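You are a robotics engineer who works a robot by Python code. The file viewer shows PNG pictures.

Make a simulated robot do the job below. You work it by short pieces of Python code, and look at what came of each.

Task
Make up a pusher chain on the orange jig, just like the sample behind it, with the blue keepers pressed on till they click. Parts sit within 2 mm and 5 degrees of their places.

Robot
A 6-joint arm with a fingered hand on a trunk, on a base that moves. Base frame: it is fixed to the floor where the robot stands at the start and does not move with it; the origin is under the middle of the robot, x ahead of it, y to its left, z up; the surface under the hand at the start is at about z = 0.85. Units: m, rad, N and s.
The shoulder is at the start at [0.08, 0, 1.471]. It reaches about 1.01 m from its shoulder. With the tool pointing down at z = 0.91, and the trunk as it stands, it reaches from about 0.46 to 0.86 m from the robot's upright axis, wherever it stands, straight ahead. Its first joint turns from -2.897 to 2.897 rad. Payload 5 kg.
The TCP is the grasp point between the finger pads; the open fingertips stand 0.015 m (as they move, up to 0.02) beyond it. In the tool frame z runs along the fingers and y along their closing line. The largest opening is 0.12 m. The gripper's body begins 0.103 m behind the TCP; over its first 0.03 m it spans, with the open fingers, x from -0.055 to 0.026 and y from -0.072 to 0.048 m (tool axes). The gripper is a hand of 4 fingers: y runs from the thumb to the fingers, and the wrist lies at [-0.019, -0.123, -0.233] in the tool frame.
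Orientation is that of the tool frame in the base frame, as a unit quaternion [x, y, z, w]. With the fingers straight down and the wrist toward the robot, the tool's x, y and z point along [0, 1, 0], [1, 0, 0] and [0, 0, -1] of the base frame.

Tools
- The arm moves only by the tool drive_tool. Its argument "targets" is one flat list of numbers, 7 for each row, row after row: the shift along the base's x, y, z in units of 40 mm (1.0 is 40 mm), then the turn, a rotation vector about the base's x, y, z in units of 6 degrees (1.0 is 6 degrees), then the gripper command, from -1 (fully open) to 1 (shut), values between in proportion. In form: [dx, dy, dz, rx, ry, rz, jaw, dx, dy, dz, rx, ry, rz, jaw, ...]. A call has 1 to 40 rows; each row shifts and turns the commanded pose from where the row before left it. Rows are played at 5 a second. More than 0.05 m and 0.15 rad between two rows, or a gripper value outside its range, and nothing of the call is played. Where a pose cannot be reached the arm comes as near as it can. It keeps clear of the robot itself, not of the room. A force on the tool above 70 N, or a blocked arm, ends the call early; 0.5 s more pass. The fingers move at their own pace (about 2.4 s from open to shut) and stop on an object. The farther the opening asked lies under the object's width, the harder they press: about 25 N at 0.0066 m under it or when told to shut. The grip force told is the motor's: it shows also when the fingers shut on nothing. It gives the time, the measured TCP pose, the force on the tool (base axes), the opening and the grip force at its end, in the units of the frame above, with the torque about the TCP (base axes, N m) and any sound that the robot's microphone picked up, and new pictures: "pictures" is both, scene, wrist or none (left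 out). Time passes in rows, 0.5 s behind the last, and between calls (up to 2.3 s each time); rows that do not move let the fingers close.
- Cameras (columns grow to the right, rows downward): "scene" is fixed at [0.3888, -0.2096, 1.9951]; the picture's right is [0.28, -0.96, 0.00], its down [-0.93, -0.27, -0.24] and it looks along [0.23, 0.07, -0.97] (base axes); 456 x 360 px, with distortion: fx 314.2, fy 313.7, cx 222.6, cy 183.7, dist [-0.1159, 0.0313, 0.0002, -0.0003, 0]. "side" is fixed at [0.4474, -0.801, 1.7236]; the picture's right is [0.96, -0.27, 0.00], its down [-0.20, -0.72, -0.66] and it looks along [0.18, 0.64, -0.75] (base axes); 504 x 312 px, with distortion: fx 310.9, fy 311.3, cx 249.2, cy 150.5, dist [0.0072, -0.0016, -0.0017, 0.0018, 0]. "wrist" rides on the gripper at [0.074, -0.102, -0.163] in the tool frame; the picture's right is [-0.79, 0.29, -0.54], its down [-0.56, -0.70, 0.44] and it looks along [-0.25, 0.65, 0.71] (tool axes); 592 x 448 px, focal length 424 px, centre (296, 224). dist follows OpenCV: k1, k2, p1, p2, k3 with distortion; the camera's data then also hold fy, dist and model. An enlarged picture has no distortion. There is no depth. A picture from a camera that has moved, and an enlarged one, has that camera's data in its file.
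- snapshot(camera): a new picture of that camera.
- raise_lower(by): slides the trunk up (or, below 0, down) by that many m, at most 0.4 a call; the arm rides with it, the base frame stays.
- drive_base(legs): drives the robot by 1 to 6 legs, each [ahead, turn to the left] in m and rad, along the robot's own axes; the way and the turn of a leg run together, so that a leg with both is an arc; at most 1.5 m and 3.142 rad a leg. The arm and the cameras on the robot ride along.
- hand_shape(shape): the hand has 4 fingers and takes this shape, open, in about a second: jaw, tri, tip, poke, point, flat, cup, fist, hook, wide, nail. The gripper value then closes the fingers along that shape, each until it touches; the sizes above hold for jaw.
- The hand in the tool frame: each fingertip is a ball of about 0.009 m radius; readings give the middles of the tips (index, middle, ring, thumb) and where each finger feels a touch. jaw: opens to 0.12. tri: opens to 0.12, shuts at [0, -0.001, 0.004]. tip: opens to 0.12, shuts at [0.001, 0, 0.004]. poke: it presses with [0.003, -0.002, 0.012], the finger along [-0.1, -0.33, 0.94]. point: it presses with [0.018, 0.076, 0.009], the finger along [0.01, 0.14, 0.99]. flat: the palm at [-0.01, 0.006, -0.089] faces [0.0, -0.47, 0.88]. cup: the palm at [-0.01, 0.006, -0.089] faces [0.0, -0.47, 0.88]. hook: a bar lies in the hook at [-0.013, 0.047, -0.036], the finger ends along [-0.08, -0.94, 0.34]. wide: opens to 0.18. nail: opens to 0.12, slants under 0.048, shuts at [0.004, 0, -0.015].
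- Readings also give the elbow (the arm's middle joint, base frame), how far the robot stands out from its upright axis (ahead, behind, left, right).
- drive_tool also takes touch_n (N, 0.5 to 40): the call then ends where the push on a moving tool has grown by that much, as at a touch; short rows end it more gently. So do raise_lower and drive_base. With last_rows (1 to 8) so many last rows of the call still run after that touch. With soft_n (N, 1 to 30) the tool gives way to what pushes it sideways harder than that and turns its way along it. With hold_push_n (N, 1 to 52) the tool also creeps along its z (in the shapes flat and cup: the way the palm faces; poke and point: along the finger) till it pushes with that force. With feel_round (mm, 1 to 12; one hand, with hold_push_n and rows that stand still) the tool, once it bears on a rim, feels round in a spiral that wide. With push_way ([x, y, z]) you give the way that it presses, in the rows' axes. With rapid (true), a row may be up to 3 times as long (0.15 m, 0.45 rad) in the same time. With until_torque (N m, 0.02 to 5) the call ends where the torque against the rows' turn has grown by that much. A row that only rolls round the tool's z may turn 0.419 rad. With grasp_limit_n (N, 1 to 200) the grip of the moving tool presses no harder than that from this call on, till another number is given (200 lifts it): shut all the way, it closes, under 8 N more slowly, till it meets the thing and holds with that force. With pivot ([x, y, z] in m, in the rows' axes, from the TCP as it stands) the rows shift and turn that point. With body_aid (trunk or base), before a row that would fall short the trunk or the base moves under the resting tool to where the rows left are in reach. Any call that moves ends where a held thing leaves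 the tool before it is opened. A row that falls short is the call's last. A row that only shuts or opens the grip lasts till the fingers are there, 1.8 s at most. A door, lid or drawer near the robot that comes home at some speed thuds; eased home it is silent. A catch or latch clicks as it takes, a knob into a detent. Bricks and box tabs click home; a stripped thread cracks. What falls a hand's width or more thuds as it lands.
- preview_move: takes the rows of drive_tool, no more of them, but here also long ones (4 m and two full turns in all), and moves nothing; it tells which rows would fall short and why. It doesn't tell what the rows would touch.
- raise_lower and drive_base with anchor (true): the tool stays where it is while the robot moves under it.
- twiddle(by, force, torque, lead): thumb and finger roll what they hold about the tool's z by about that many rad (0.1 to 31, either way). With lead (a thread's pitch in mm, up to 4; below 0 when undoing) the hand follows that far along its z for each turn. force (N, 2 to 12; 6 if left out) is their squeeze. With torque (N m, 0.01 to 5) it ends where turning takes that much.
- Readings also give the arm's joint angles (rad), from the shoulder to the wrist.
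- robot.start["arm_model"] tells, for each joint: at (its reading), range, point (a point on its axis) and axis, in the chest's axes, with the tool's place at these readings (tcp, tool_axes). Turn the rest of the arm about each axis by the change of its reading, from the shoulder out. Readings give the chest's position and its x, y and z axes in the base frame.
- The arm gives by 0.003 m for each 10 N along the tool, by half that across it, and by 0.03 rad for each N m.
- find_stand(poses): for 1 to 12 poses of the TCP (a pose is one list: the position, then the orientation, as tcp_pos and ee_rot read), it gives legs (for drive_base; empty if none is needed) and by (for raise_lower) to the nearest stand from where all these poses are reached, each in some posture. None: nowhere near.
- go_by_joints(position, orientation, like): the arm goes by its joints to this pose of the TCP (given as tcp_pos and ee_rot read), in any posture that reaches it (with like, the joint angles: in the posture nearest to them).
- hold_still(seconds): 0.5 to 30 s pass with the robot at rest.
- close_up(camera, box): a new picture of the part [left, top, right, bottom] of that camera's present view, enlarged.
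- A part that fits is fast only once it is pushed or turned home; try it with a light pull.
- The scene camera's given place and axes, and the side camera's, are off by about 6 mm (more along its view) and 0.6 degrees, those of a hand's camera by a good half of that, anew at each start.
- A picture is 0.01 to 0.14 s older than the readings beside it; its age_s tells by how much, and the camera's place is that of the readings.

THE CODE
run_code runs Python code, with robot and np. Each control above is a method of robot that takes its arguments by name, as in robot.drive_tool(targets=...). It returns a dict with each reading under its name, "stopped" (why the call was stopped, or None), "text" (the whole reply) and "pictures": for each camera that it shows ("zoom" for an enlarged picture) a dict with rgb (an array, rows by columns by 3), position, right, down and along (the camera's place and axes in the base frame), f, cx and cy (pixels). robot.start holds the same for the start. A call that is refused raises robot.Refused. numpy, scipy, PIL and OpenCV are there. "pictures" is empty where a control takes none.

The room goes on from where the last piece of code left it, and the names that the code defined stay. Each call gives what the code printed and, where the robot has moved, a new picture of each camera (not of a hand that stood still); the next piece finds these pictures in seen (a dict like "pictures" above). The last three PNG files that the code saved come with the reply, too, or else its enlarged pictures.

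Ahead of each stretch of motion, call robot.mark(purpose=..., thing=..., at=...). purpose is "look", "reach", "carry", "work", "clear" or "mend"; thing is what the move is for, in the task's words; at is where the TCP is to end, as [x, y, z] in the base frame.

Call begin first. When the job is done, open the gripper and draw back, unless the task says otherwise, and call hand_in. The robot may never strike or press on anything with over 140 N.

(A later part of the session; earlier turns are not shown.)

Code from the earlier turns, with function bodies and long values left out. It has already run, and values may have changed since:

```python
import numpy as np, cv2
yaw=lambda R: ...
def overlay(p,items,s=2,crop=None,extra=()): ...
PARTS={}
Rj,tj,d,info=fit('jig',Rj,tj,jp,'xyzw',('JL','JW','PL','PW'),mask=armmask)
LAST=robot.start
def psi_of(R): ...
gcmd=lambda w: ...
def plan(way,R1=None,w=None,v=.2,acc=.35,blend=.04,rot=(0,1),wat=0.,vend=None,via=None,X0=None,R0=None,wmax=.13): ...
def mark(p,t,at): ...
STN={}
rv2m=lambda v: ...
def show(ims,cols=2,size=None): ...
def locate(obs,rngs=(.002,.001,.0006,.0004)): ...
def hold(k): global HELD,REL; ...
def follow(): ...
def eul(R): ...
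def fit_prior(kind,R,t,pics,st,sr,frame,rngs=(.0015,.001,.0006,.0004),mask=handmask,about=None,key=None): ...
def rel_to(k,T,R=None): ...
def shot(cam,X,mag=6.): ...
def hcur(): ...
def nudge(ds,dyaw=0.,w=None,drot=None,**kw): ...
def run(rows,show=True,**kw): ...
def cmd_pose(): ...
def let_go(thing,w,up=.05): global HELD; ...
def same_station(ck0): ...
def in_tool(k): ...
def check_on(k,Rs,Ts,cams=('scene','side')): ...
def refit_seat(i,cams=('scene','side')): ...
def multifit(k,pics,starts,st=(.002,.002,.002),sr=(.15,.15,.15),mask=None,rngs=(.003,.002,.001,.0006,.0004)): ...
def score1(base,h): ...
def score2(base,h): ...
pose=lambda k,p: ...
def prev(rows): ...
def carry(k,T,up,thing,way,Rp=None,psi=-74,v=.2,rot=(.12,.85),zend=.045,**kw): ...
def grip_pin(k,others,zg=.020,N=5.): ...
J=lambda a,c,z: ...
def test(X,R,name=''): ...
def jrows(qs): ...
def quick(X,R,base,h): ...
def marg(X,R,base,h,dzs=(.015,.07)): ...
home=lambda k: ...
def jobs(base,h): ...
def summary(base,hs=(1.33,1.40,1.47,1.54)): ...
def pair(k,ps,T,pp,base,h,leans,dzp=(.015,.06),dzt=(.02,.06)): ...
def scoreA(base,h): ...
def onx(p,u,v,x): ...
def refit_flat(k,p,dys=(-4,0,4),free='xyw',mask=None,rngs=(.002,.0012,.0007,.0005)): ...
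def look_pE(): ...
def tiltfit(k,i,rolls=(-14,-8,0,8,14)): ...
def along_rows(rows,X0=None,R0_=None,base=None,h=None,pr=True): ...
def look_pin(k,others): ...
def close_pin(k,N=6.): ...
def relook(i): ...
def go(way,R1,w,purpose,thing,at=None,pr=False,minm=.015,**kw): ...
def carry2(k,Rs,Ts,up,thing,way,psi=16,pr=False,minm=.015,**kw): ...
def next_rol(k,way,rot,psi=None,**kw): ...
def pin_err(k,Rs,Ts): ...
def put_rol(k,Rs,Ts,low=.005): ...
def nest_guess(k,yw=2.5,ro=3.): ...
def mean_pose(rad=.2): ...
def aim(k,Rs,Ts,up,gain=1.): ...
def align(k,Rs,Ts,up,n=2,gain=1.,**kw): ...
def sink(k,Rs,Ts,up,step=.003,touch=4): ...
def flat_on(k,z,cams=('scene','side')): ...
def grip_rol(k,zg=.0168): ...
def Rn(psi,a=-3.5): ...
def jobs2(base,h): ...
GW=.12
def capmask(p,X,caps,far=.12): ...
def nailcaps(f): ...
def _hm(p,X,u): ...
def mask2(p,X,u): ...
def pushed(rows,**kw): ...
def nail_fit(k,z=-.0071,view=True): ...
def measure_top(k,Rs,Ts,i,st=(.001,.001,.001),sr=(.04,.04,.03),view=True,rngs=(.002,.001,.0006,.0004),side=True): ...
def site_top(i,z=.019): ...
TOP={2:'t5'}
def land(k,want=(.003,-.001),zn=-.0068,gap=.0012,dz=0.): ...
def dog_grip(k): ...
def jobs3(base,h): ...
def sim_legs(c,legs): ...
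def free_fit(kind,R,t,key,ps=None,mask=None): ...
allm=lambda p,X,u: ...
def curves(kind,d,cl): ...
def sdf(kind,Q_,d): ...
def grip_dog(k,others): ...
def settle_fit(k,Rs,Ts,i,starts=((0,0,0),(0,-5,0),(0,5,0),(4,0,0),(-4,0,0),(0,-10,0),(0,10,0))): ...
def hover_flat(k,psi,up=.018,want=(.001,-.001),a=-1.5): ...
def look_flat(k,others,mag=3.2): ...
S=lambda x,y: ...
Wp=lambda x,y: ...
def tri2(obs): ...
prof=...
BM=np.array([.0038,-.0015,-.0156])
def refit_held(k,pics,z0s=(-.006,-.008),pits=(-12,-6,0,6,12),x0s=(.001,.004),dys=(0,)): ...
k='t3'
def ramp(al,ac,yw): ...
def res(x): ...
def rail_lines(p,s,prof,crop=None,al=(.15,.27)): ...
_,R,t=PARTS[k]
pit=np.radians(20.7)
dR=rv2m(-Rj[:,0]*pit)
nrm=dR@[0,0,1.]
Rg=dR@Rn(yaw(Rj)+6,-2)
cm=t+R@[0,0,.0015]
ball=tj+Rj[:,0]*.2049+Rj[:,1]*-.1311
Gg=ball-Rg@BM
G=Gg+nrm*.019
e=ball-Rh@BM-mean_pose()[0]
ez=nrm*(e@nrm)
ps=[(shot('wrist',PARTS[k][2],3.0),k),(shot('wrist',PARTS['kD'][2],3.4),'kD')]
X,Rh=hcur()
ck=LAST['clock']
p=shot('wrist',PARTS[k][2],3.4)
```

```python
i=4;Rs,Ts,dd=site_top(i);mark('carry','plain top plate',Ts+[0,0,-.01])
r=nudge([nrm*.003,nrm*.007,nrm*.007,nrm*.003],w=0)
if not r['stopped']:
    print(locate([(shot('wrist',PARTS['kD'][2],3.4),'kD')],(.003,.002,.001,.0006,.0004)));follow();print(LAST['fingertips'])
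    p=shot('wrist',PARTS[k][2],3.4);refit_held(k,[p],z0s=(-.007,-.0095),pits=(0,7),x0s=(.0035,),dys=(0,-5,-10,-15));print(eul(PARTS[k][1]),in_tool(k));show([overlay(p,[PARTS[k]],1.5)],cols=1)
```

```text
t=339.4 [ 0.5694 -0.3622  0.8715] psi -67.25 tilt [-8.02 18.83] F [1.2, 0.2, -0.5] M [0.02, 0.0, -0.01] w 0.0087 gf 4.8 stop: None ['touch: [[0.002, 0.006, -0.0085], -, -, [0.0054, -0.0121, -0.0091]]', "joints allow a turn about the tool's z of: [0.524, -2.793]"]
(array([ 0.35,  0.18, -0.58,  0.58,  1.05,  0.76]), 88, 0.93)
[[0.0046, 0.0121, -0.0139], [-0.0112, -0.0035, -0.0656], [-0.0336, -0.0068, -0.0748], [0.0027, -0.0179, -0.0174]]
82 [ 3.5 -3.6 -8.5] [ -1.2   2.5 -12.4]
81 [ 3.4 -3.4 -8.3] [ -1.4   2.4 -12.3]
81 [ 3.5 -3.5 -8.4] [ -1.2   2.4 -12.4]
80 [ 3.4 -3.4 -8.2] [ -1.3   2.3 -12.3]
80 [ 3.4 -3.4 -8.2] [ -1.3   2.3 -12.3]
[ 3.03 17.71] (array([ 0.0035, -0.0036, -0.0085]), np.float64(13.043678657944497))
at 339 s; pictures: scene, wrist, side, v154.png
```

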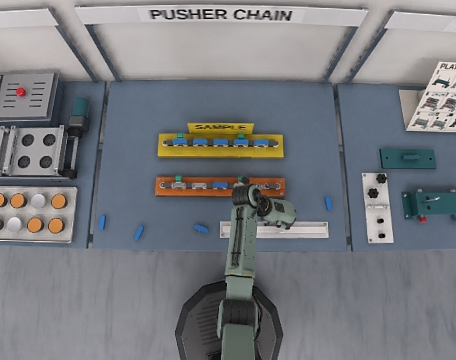

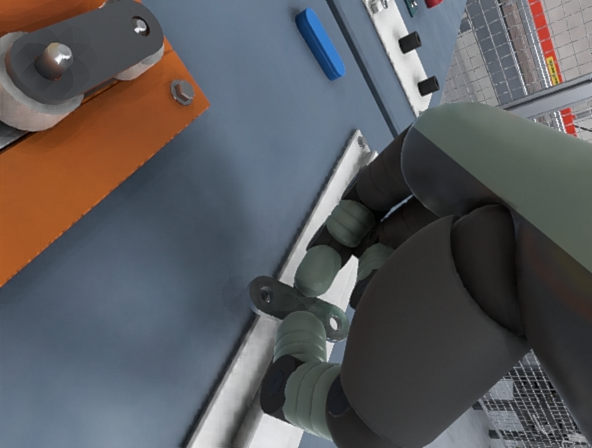

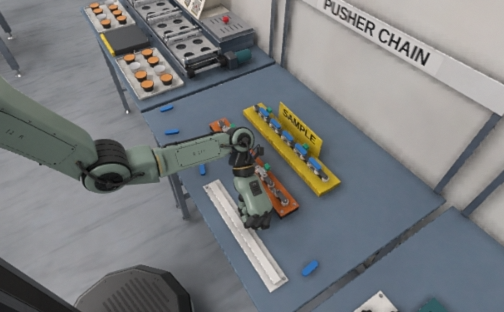

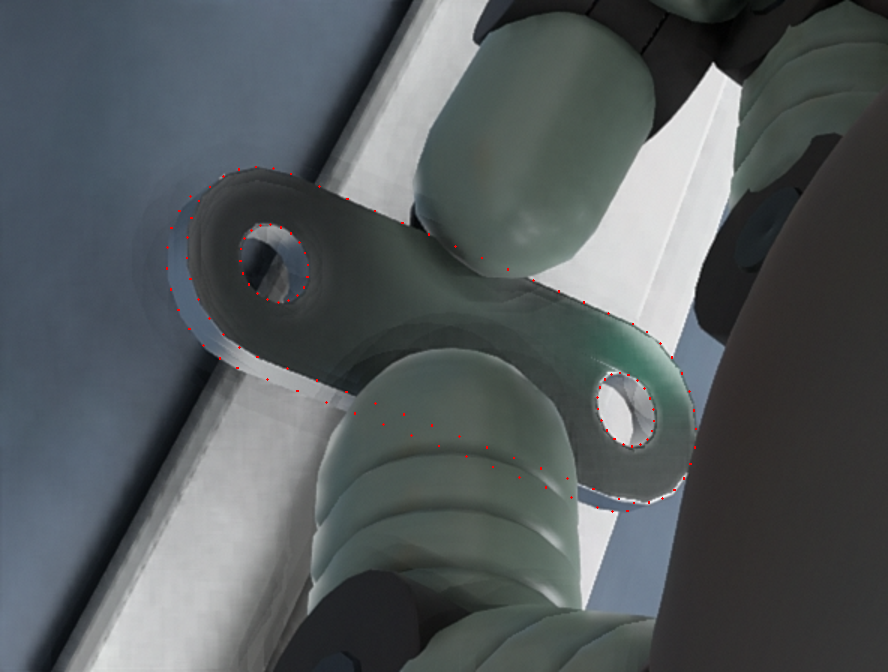

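```python
r=carry2(k,Rs,Ts,.016,'plain top plate',way=lambda a,b:[np.r_[a[:2]+(b-a)[:2]*.12,b[2]+.02],b+[0,0,.022]],psi=10,rot=(.02,.85),blend=.04,acc=.1,v=.1,wmax=.11,vend=(.008,.04))
if not r['stopped']:
    measure_top(k,Rs,Ts,i,view=False);p=shot('wrist',PARTS[k][2],3.4);refit_held(k,[p],z0s=(-.0065,-.0085),pits=(-2,6),x0s=(.0035,),dys=(0,-6,-12))
    b,s_,ps=settle_fit(k,Rs,Ts,i)
```

```text
margin 0.35
18 rows; every row is in reach
t=343.4 [ 0.6824 -0.2754  0.9004] psi 5.57 tilt [-2.8   0.84] F [0.8, 0.8, -0.9] M [-0.03, -0.01, 0.01] w 0.0082 gf 6.1 stop: None ['touch: [[0.0038, 0.0042, -0.0124], -, -, [0.005, -0.0121, -0.0055]]', "joints allow a turn about the tool's z of: [1.745, -1.396]"]
hand (array([ 0.92,  1.35, -0.02,  0.41, -1.85, -0.99]), 151, 0.6) part {'dt': array([-0.19,  1.11,  0.16]), 'dr': array([-11.44,  -1.51,   4.98]), 'n': [91, 48], 'inl': 0.83}
t3 off mm (along, across, up) [-1.56 -0.15 14.86] yaw -4.85 roll/pitch [11.12 -3.66] [ 3.9 -3.8 -7.4]
76 [ 4.5 -4.3 -8.7] [-15.4   0.8  -7.9]
76 [ 4.6 -4.6 -9.1] [-14.    0.2  -8.1]
75 [ 4.4 -4.2 -8.5] [-15.6   0.6  -7.9]
74 [ 4.7 -4.7 -9.3] [-13.8   0.4  -8.1]
73 [ 4.3 -4.3 -8.5] [-13.9  -0.3  -7.9]
hand (array([ 0.94,  1.33, -0.  ,  0.38, -1.76, -0.93]), 145, 0.6) part {'dt': array([-0.64,  1.06,  0.95]), 'dr': array([-1.89, -0.61,  0.44]), 'n': [93, 47], 'inl': 0.85}
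t3 off mm (along, across, up) [-1.57  0.1  15.02] yaw -4.92 roll/pitch [15.82 -3.62] [ 4.  -3.5 -7.5]
[125, 125, 125, 124, 123, 122, 117] 0.89 [94, 47]
hand (array([ 0.93,  1.34, -0.  ,  0.4 , -1.8 , -0.95]), 148, 0.6) part {'dt': array([-0.02,  0.  ,  0.04]), 'dr': array([ 0.2 , -0.05,  0.08]), 'n': [92, 47], 'inl': 0.87}
t3 off mm (along, across, up) [-1.56  0.19 14.98] yaw -4.95 roll/pitch [17.5  -3.66] [ 4.  -3.4 -7.5]
[[-1.45  1.83 13.76]
 [-1.67 -1.44 16.2 ]]
at 343 s; pictures: scene, wrist, side, v155.png
```

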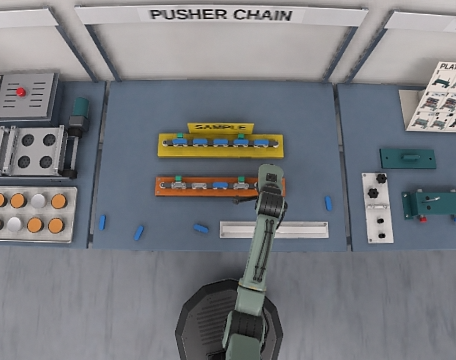

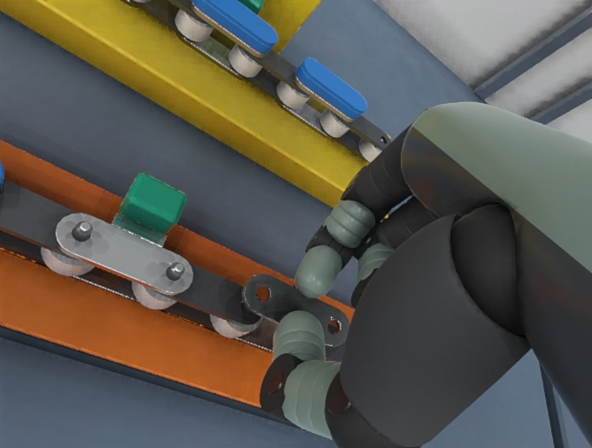

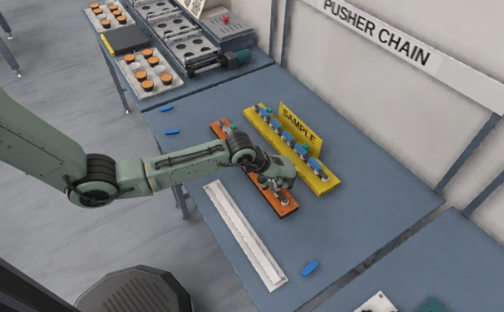

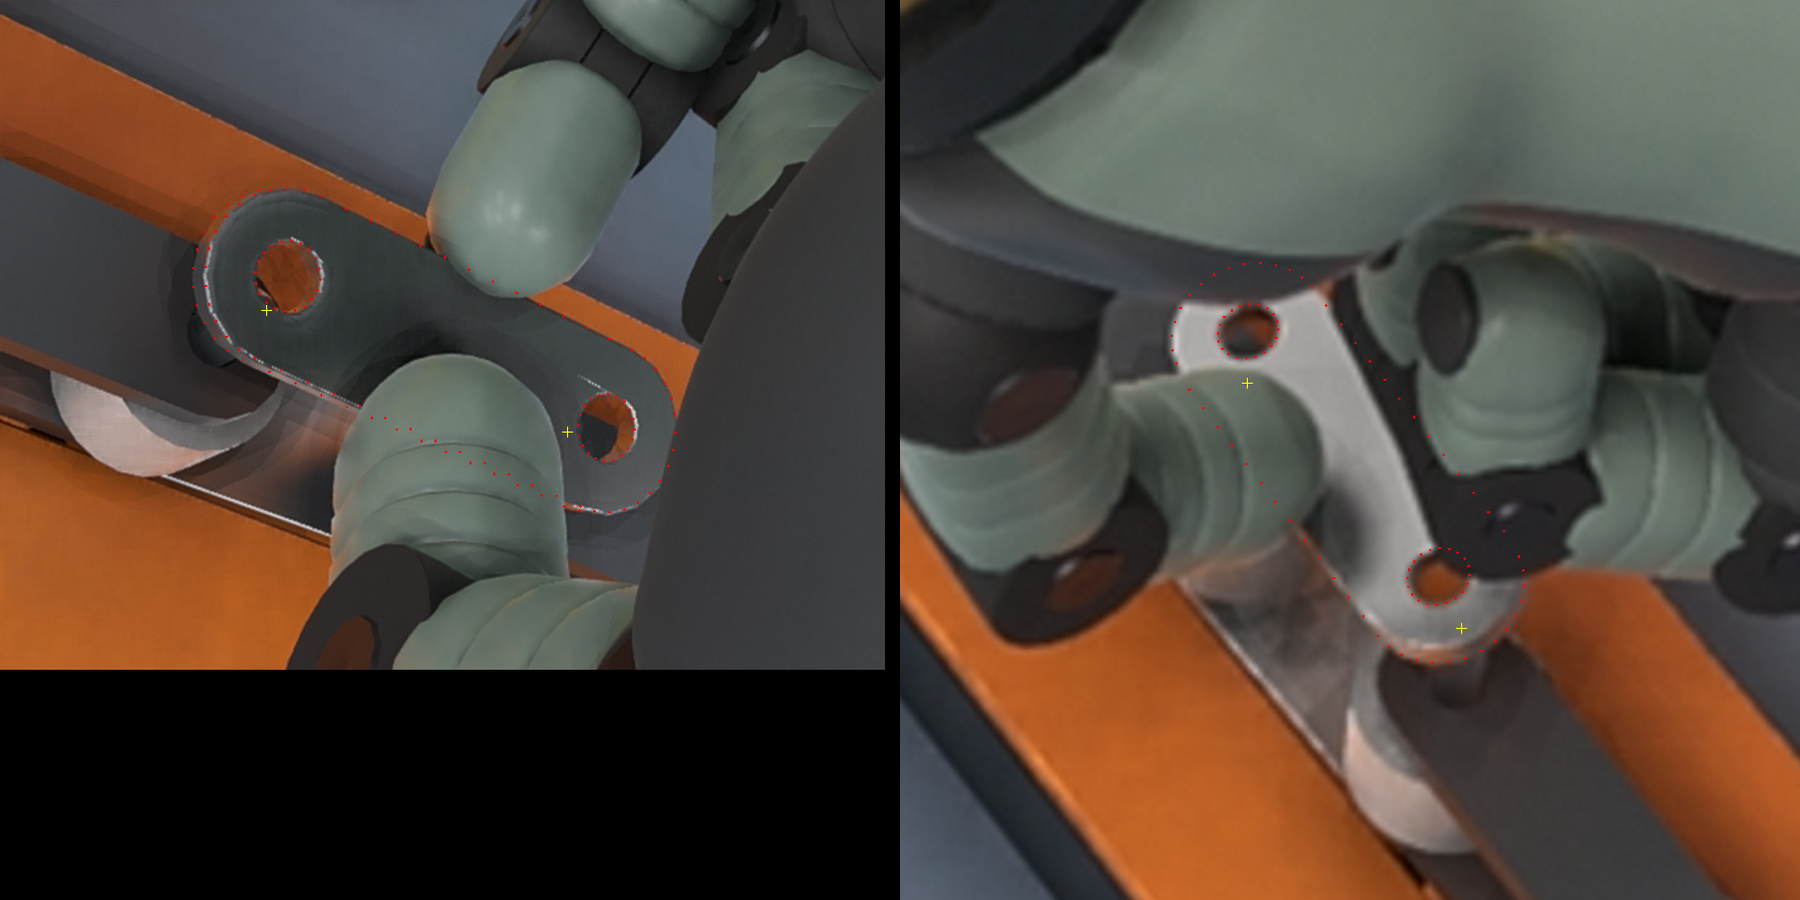

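```python
ps2=[(shot('wrist',PARTS['rE'][2]+[0,0,.012],3.0),'rE'),(shot('wrist',PARTS['rC'][2]+[0,0,.012],3.0),'rC'),(shot('wrist',PARTS['t4'][2]+[0,0,.005],3.0),'t4')]+ps[:2]
ck=LAST['clock'];s0=STN[ck].copy()
print(locate(ps2,(.002,.001,.0006,.0004)));follow();print(rel_to(k,Ts,Rs))
for it in range(3):
    X,Rh=hcur();R,t,info=fit_prior(*PARTS[k],[b,s_],(.001,.001,.001),(.1,.05,.04),Rh,about=PARTS[k][2],mask=mask2,rngs=(.001,.0006,.0004),key=k);PARTS[k][1:]=R,t;hold(k)
print(info,rel_to(k,Ts,Rs));print(np.round(pin_err(k,Rs,Ts),2))
e,rv=aim(k,Rs,Ts,.013);print(e,np.degrees(rv));Xm,Rm_=mean_pose();test(Xm+e,rv2m(rv)@Rm_);print(marg(Xm+e,rv2m(rv)@Rm_,(0.0109,-0.3632,.533),1.5394,(-.012,0,.03)))
show([overlay(p,[PARTS[j]],1.) for p,j in ps2]+[overlay(b,[PARTS[k]],1.)],cols=3)
```

```text
(array([ 0.99,  1.89, -0.09, -0.96, -0.79,  0.71]), 288, 0.58)
off mm (along, across, up) [-2.08  0.42 14.9 ] yaw -4.85 roll/pitch [17.42 -3.73]
{'dt': array([-0., -0., -0.]), 'dr': array([-0.01,  0.01, -0.  ]), 'n': [90, 47], 'inl': 0.85} off mm (along, across, up) [-1.84  0.58 14.52] yaw -4.94 roll/pitch [18.02 -3.91]
[[-1.72  2.21 13.21]
 [-1.95 -1.05 15.82]]
[-0.0021 -0.0019 -0.0022] [-1.0439 18.4179  4.2769]
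 [ 0.49  0.49  1.08  0.02 -1.26 -0.15] every row is in reach
0.6173297497589105
at 343 s; pictures: scene, wrist, side, v156.png
```

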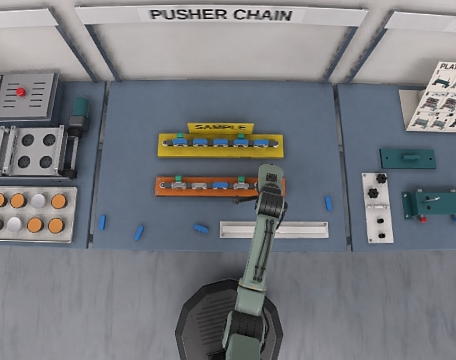

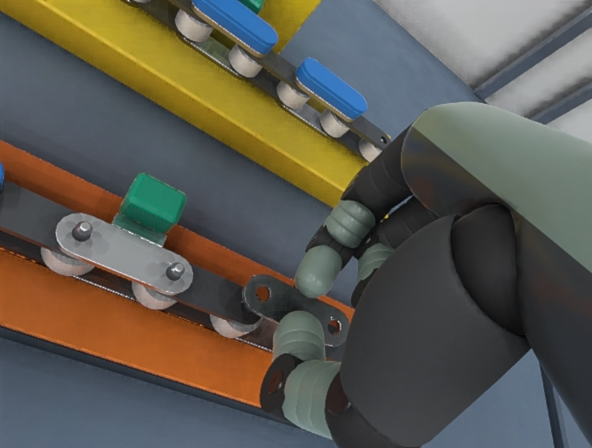

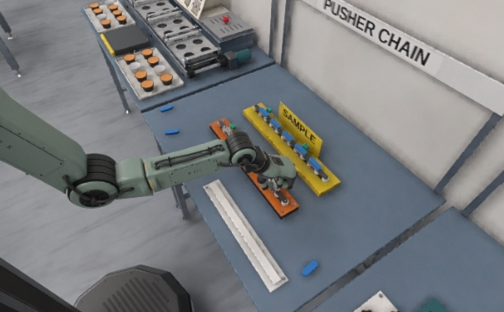

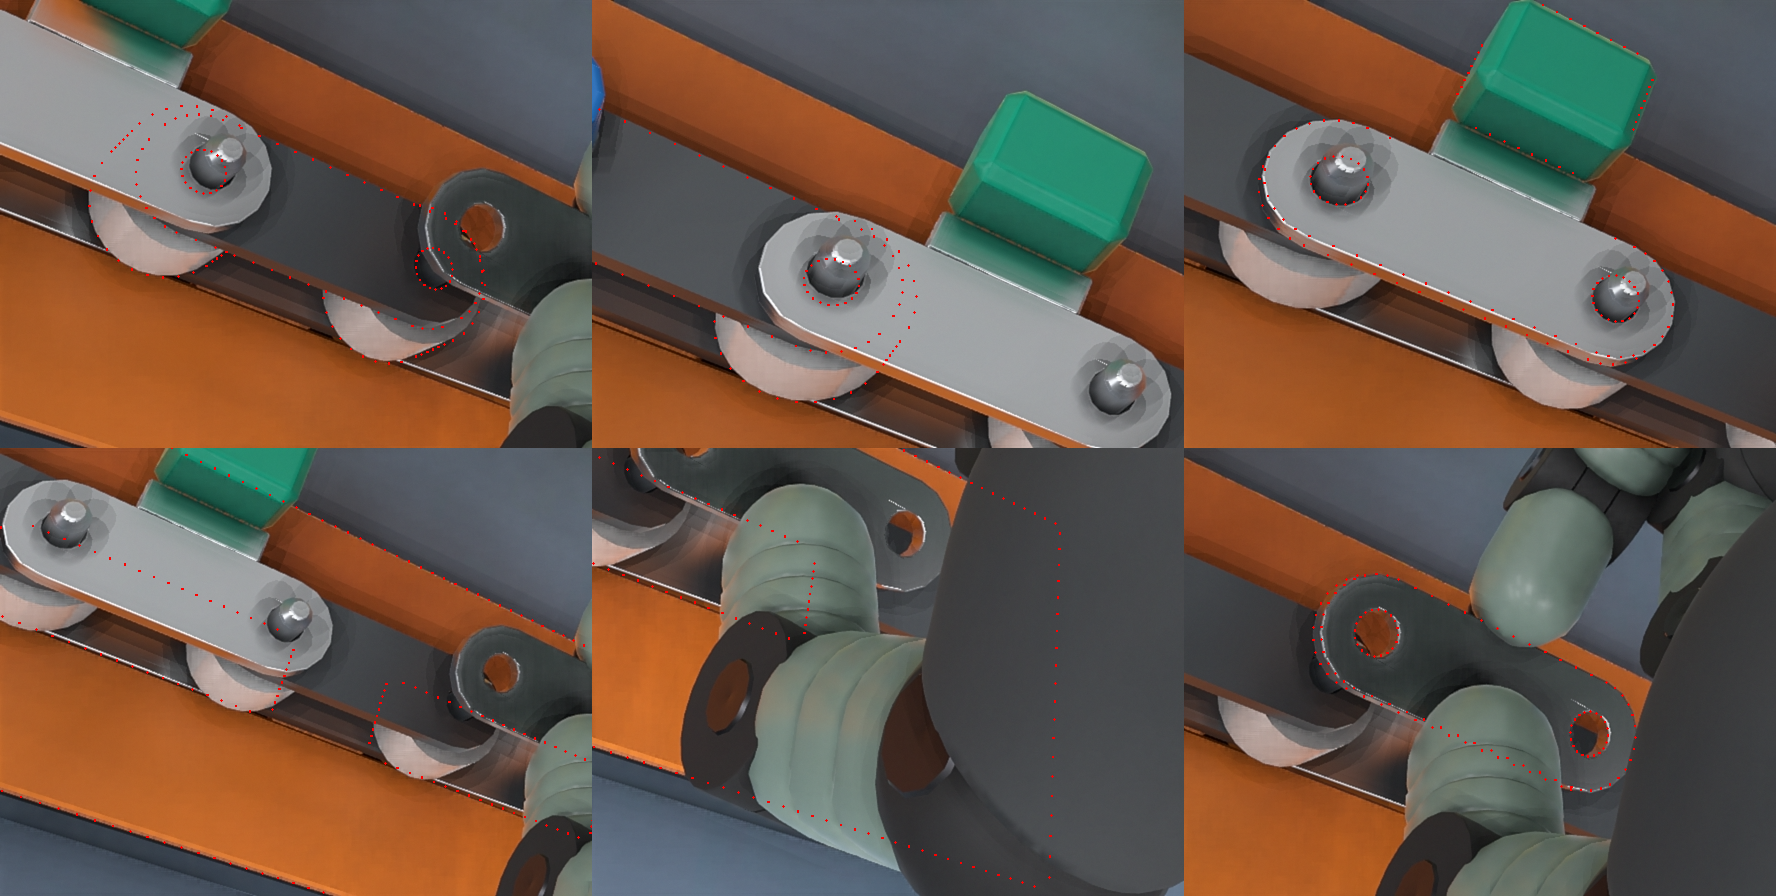

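```python
e,rv=aim(k,Rs,Ts,.0132);fr=np.array([.25,.35,.28,.12])
r=run([np.r_[e*f/.04,rv*f/np.radians(6),gcmd(GW)] for f in fr])
if not r['stopped'] and LAST['grip_width']>.003:
    b,s_,ps=settle_fit(k,Rs,Ts,i,starts=((0,0,0),(6,0,0),(-6,0,0),(12,0,0),(0,5,0),(0,-5,0),(0,0,4),(0,0,-4)))
```

```text
t=344.6 [ 0.6802 -0.2778  0.9006] psi 10.21 tilt [-4.41 19.14] F [-0.3, -0.3, 0.0] M [-0.03, 0.04, 0.02] w 0.0077 gf 6.4 stop: None ['touch: [[0.0042, 0.0047, -0.0118], -, -, [0.0048, -0.0116, -0.006]]', "joints allow a turn about the tool's z of: [1.222, -0.698]"]
hand (array([ 0.67,  1.49, -1.31, -0.08, -0.88, -0.78]), 139, 0.6) part {'dt': array([ 0.17, -0.9 , -0.6 ]), 'dr': array([ 2.35, -0.29, -0.33]), 'n': [92, 53], 'inl': 0.65}
t3 off mm (along, across, up) [ 0.   -1.05 14.3 ] yaw 0.30 roll/pitch [-2.43  0.4 ] [ 4.  -3.8 -7.8]
[96, 95, 96, 96, 96, 96, 96, 96] 0.67 [92, 52]
hand (array([ 0.67,  1.48, -1.31, -0.09, -0.85, -0.73]), 138, 0.61) part {'dt': array([-0.02,  0.07,  0.06]), 'dr': array([-0.19,  0.05,  0.03]), 'n': [92, 52], 'inl': 0.66}
t3 off mm (along, across, up) [ 0.01 -1.08 14.32] yaw 0.26 roll/pitch [-2.85  0.41] [ 4.  -3.9 -7.8]
[[ 0.01 -1.16 14.45]
 [ 0.01 -0.99 14.18]]
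at 345 s; pictures: scene, wrist, side, v157.png
```

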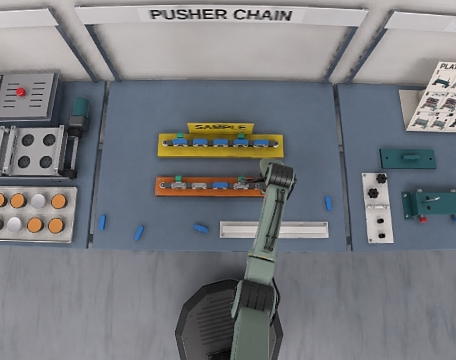

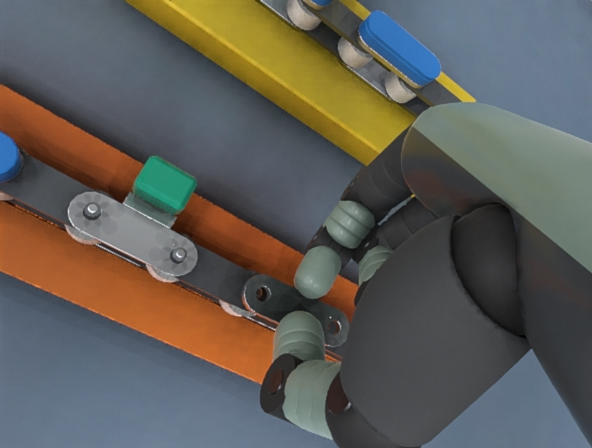

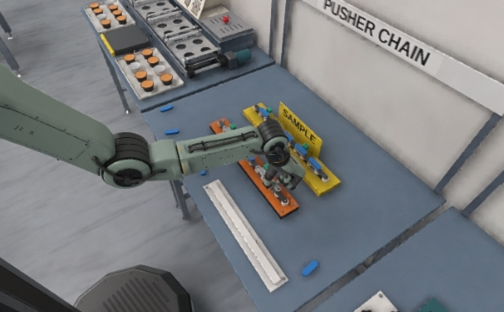

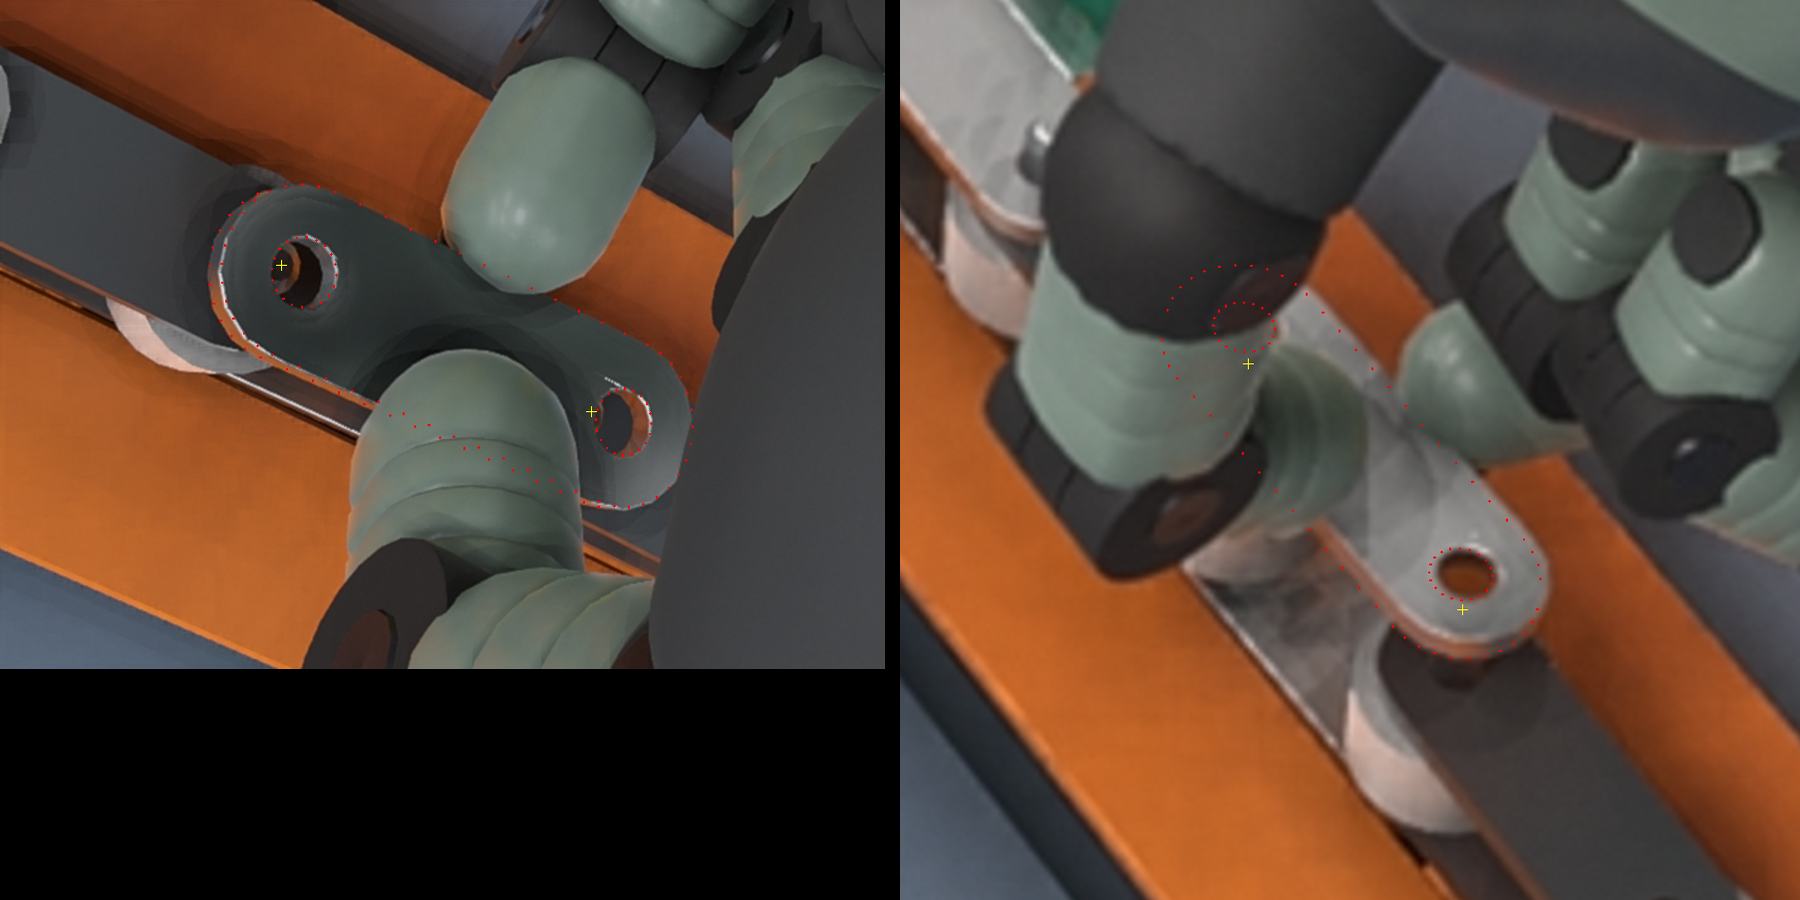

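```python
r=sink(k,Rs,Ts-Rs[:,1]*.0002,.0015,.003,3)
if LAST['grip_width']>.003: b,s_,ps=measure_top(k,Rs,Ts,i);print(np.round(pin_err(k,Rs,Ts),2))
```

```text
lateral [  0.16   0.92 -12.65]
t=346.2 [ 0.6808 -0.2775  0.8868] psi 9.85 tilt [-3.83 16.  ] F [-0.4, -0.1, 1.1] M [0.03, -0.04, 0.0] w 0.0066 gf 6.2 stop: None ['touch: [[0.005, 0.0048, -0.0104], -, -, [0.0026, -0.0117, -0.0061]]', "joints allow a turn about the tool's z of: [1.222, -0.873]"]
hand (array([ 1.15,  1.3 ,  0.13,  0.34, -1.01, -0.8 ]), 117, 0.67) part {'dt': array([0.02, 0.12, 1.3 ]), 'dr': array([ 2.52, -0.04,  0.42]), 'n': [65, 45], 'inl': 0.66}
t3 off mm (along, across, up) [0.31 0.17 1.19] yaw -0.56 roll/pitch [-2.24  0.14] [ 4.1 -3.4 -6.7]
[[ 0.31  0.35  1.24]
 [ 0.31 -0.02  1.15]]
at 346 s; pictures: scene, wrist, side, v158.png
```

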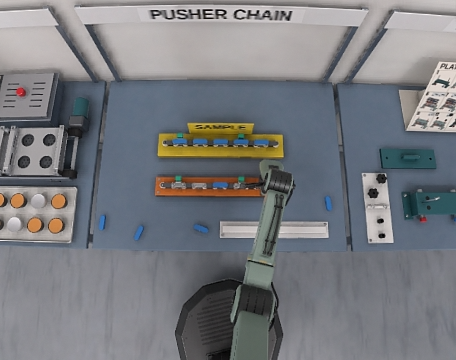

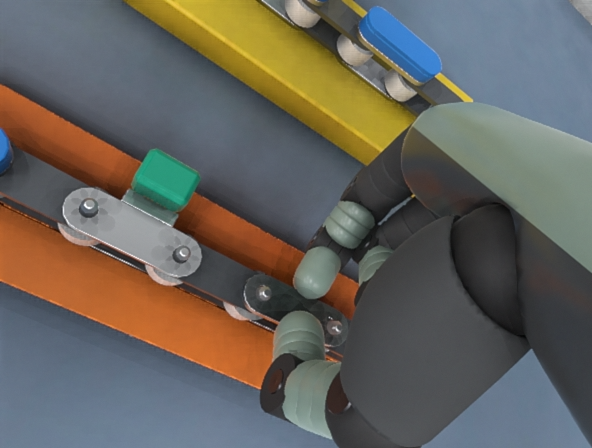

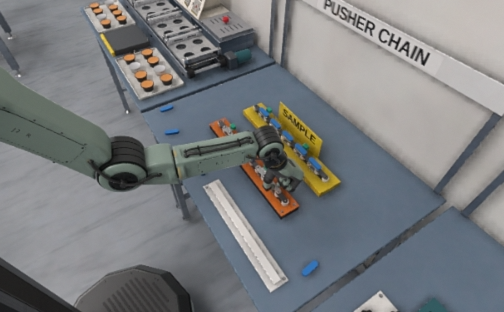

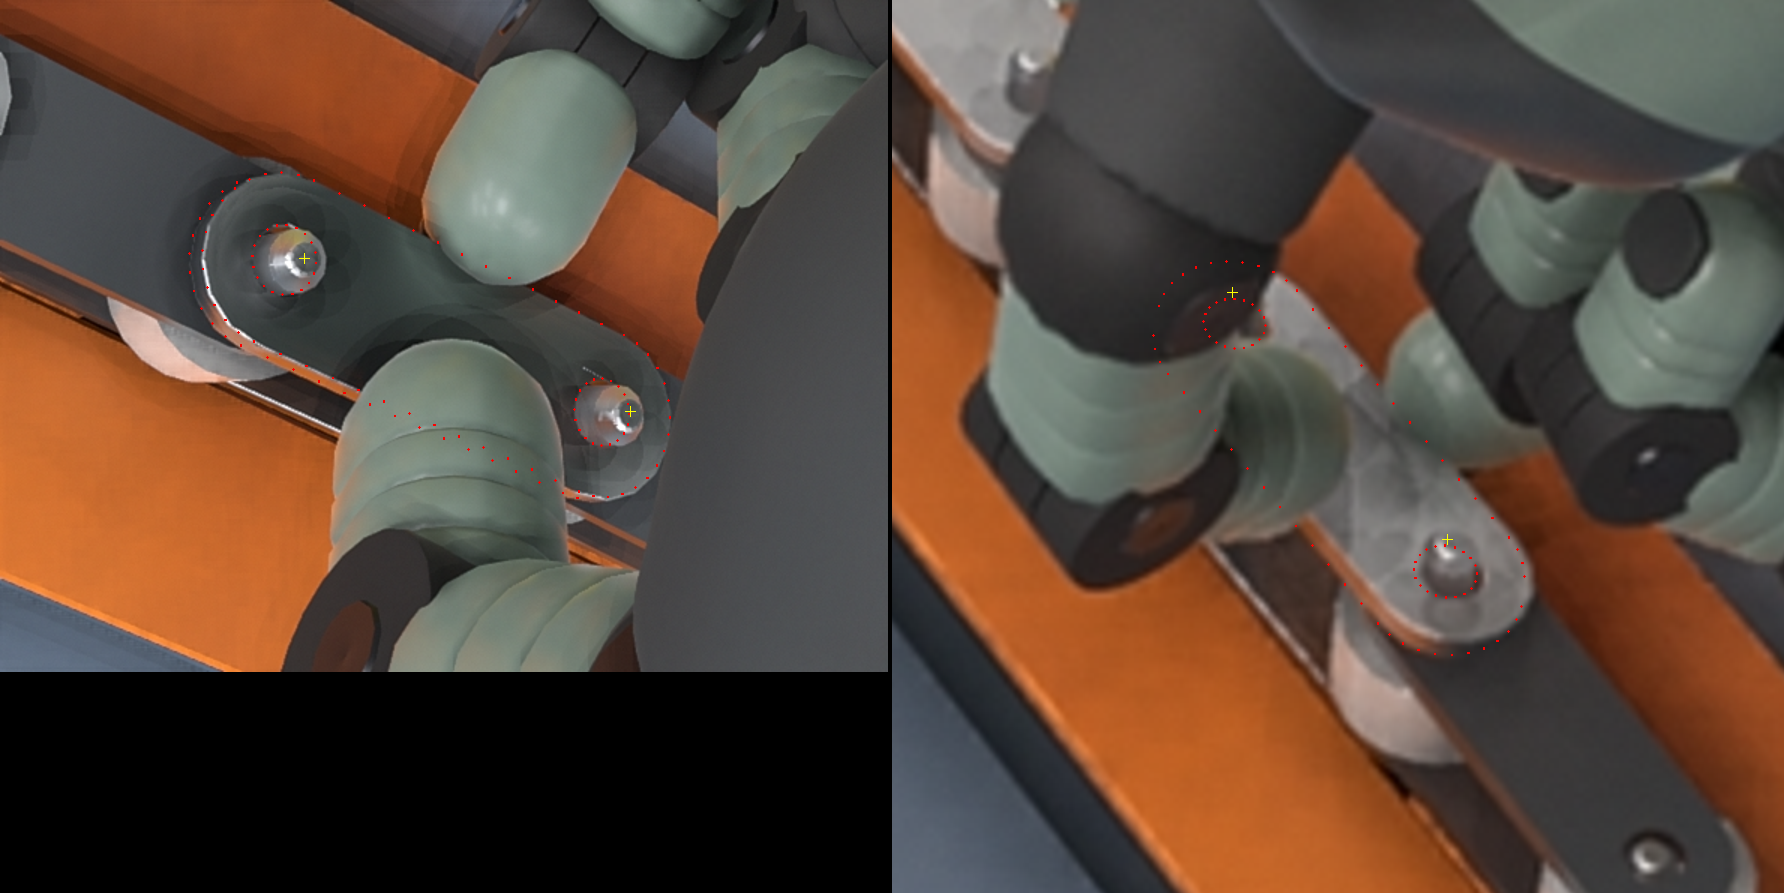

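```python
let_go('plain top plate',.028);TOP[4]='t3';PARTS['t3'][1:]=Rs.copy(),Ts.copy()
im0=overlay(shot('wrist',Ts+[0,0,.004],3.0),[PARTS['t3']],1.3);show([im0],cols=1)
k='kD';G,Rg=hover_flat(k,-67,up=.022,want=(.003,-.001));X0=cmd_pose()[0]
rows=plan([X0+[0,0,.05],G+[0,0,.055],G],Rg,None,X0=X0,R0=cmd_pose()[1],rot=(.12,.85),blend=.045);print(along_rows(rows,pr=False),G,psi_of(Rg))
```

```text
t=347.9 [ 0.6824 -0.2766  0.8858] psi 9.84 tilt [-3.93 16.23] F [-1.0, -0.8, -0.4] M [0.01, 0.01, -0.04] w 0.0275 gf 0.1 stop: None ['mean force: [0.15, 0.09, 0.11]', "joints allow a turn about the tool's z of: [1.222, -0.873]"]
0.46826558833428605 [ 0.6947 -0.5326  0.8657] -66.63438095038953
at 348 s; pictures: scene, wrist, side, v159.png
```

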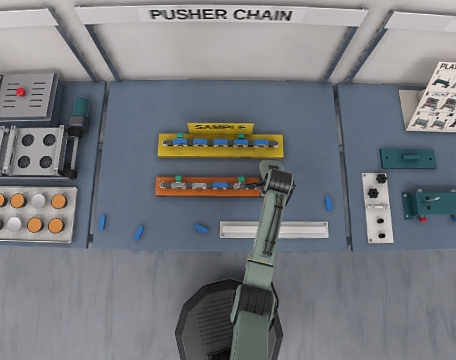

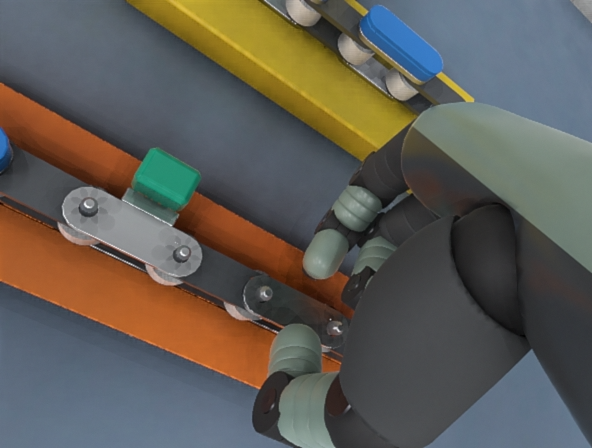

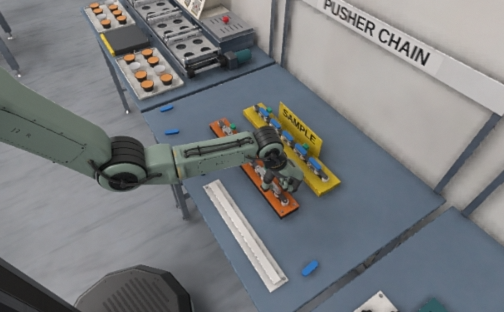

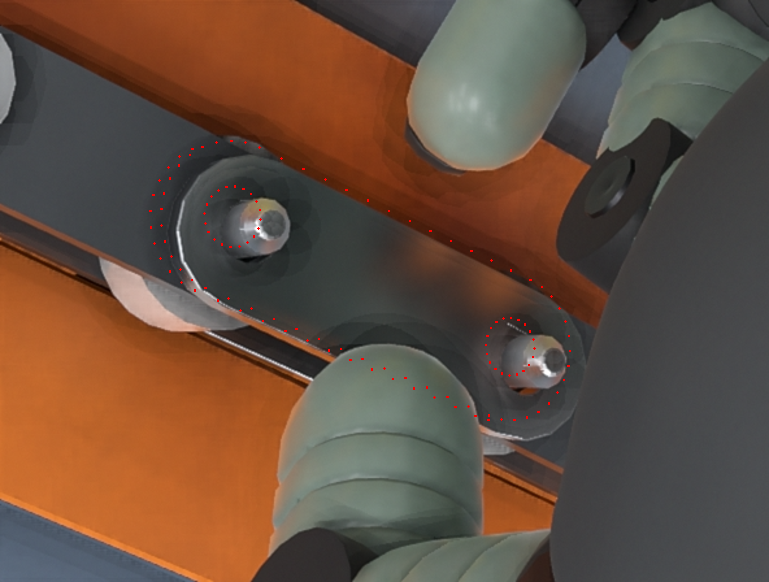

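```python
r=go([X0+[0,0,.05],G+[0,0,.055],G],Rg,None,'reach','blue keeper',at=G-[0,0,.022],rot=(.12,.85),blend=.045)
p=shot('wrist',PARTS[k][2],3.2);print(locate([(p,k)],(.003,.002,.001,.0006,.0004)),in_tool(k));show([overlay(p,[PARTS[k]],1.3)],cols=1)
for i_ in range(5):
    R,t,info,ps=free_fit(PARTS[TOP[i_]][0],*site_top(i_)[:2],TOP[i_]);print(i_,TOP[i_],np.round((t-site_top(i_)[1])@Rj*1e3,2),round(yaw(R)-yaw(site_top(i_)[0]),2),info['n'],round(info['inl'],2))
```

```text
margin 0.47
17 rows; every row is in reach
t=351.7 [ 0.6943 -0.5333  0.8662] psi -66.82 tilt [-1.35 -0.28] F [-0.2, 0.3, 0.2] M [0.04, -0.01, 0.01] w 0.0276 gf 0.1 stop: None ["joints allow a turn about the tool's z of: [0.349, -1.745]"]
(array([ 0.69,  0.7 , -1.38,  0.27, -0.15,  0.05]), 68, 0.87) (array([ 0.003 , -0.0019,  0.0146]), np.float64(0.13117038401108516))
0 t2 [ 0.46  0.3  -0.13] -0.28 [92, 88] 0.76
1 t1 [-0.2   0.14  0.61] 0.8 [69, 75] 0.87
2 t5 [-0.28 -0.12  2.47] -3.31 [18, 23] 0.64
3 t4 [ 0.62 -0.19  0.51] -0.22 [96, 100] 0.8
4 t3 [ 0.01 -1.56  6.15] -0.82 [96, 18] 0.81
at 352 s; pictures: scene, wrist, side, v160.png
```

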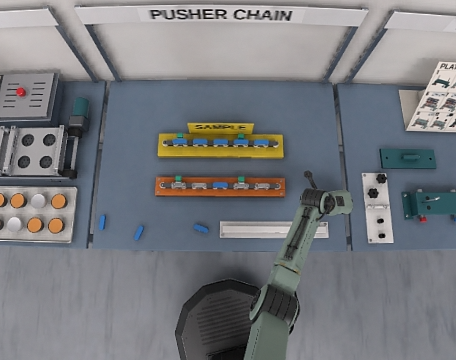

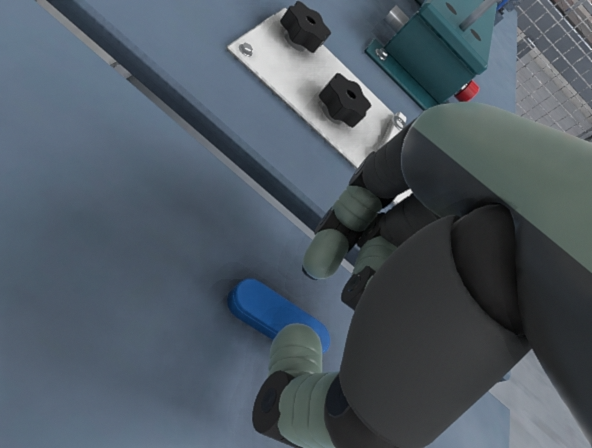

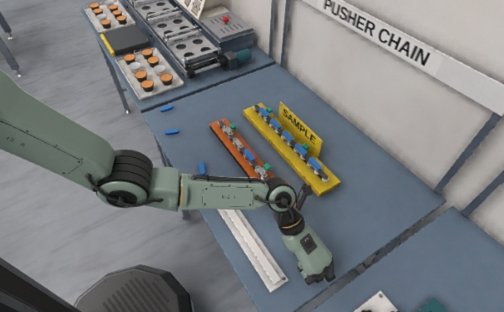

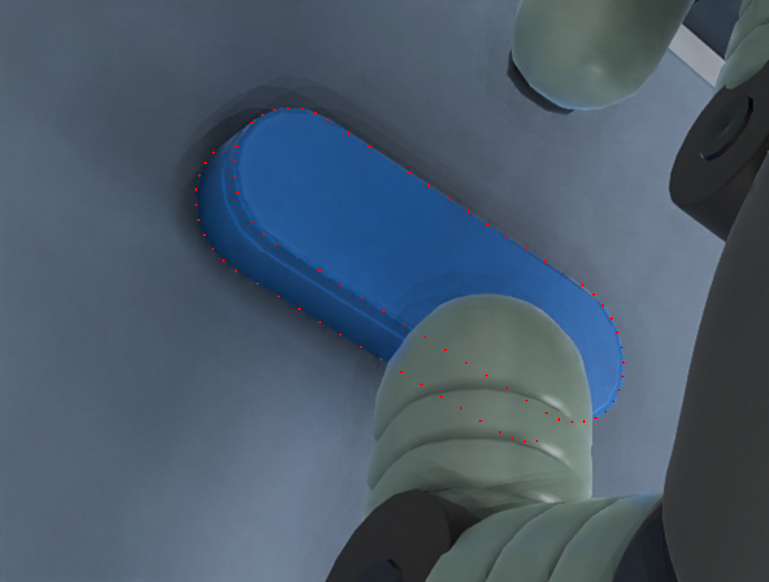

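```python
land(k,want=(.0037,-.0015))
r=pushed([[0,0,0,0,0,0,1]]*4,hold_push_n=3,grasp_limit_n=6)
print(LAST['fingertips']);show([nail_fit(k)],cols=1)
```

```text
t=352.9 [ 0.6933 -0.5353  0.8468] psi -66.82 tilt [-1.35 -0.28] F [0.1, 0.8, 0.2] M [0.0, 0.01, 0.0] w 0.0276 gf 0.0 stop: None ["joints allow a turn about the tool's z of: [0.349, -1.745]"]
t=353.8 [ 0.6957 -0.5341  0.8438] psi -66.82 tilt [-1.32 -0.39] F [1.5, 0.2, 3.4] M [-0.05, 0.02, 0.02] w 0.0278 gf 0.1 stop: None ['mean force: [0.02, -0.04, 0.64]', 'touch: [[0.0099, 0.0182, -0.0056], -, -, [0.0027, -0.0247, -0.0069]]', "joints allow a turn about the tool's z of: [0.175, -1.571]"]
[[0.0026, 0.0234, -0.0149], [-0.011, -0.004, -0.0555], [-0.0325, -0.0078, -0.0651], [0.0033, -0.0244, -0.0159]] (array([ 0.003 , -0.003 , -0.0065]), np.float64(0.1065267058398831))
t=355.1 [ 0.6933 -0.534   0.8427] psi -66.93 tilt [-1.32 -0.39] F [0.6, 1.1, 1.4] M [0.01, -0.03, -0.02] w 0.0161 gf 6.2 stop: None ['mean force: [0.21, 0.07, 2.65]', 'touch: [[0.0061, 0.0085, -0.0139], -, -, [0.0035, -0.0137, -0.0146]]', "joints allow a turn about the tool's z of: [0.175, -1.571]"]
[[0.005, 0.0155, -0.0161], [-0.0107, -0.0045, -0.0595], [-0.0333, -0.0083, -0.0688], [0.0031, -0.0182, -0.0184]]
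[25, 21, 25, 24, 21] 0.74 [34]
[-0.04  3.12] (array([ 0.0036, -0.0021, -0.0087]), np.float64(-0.011879826508618407))
at 355 s; pictures: scene, wrist, side, v161.png
```

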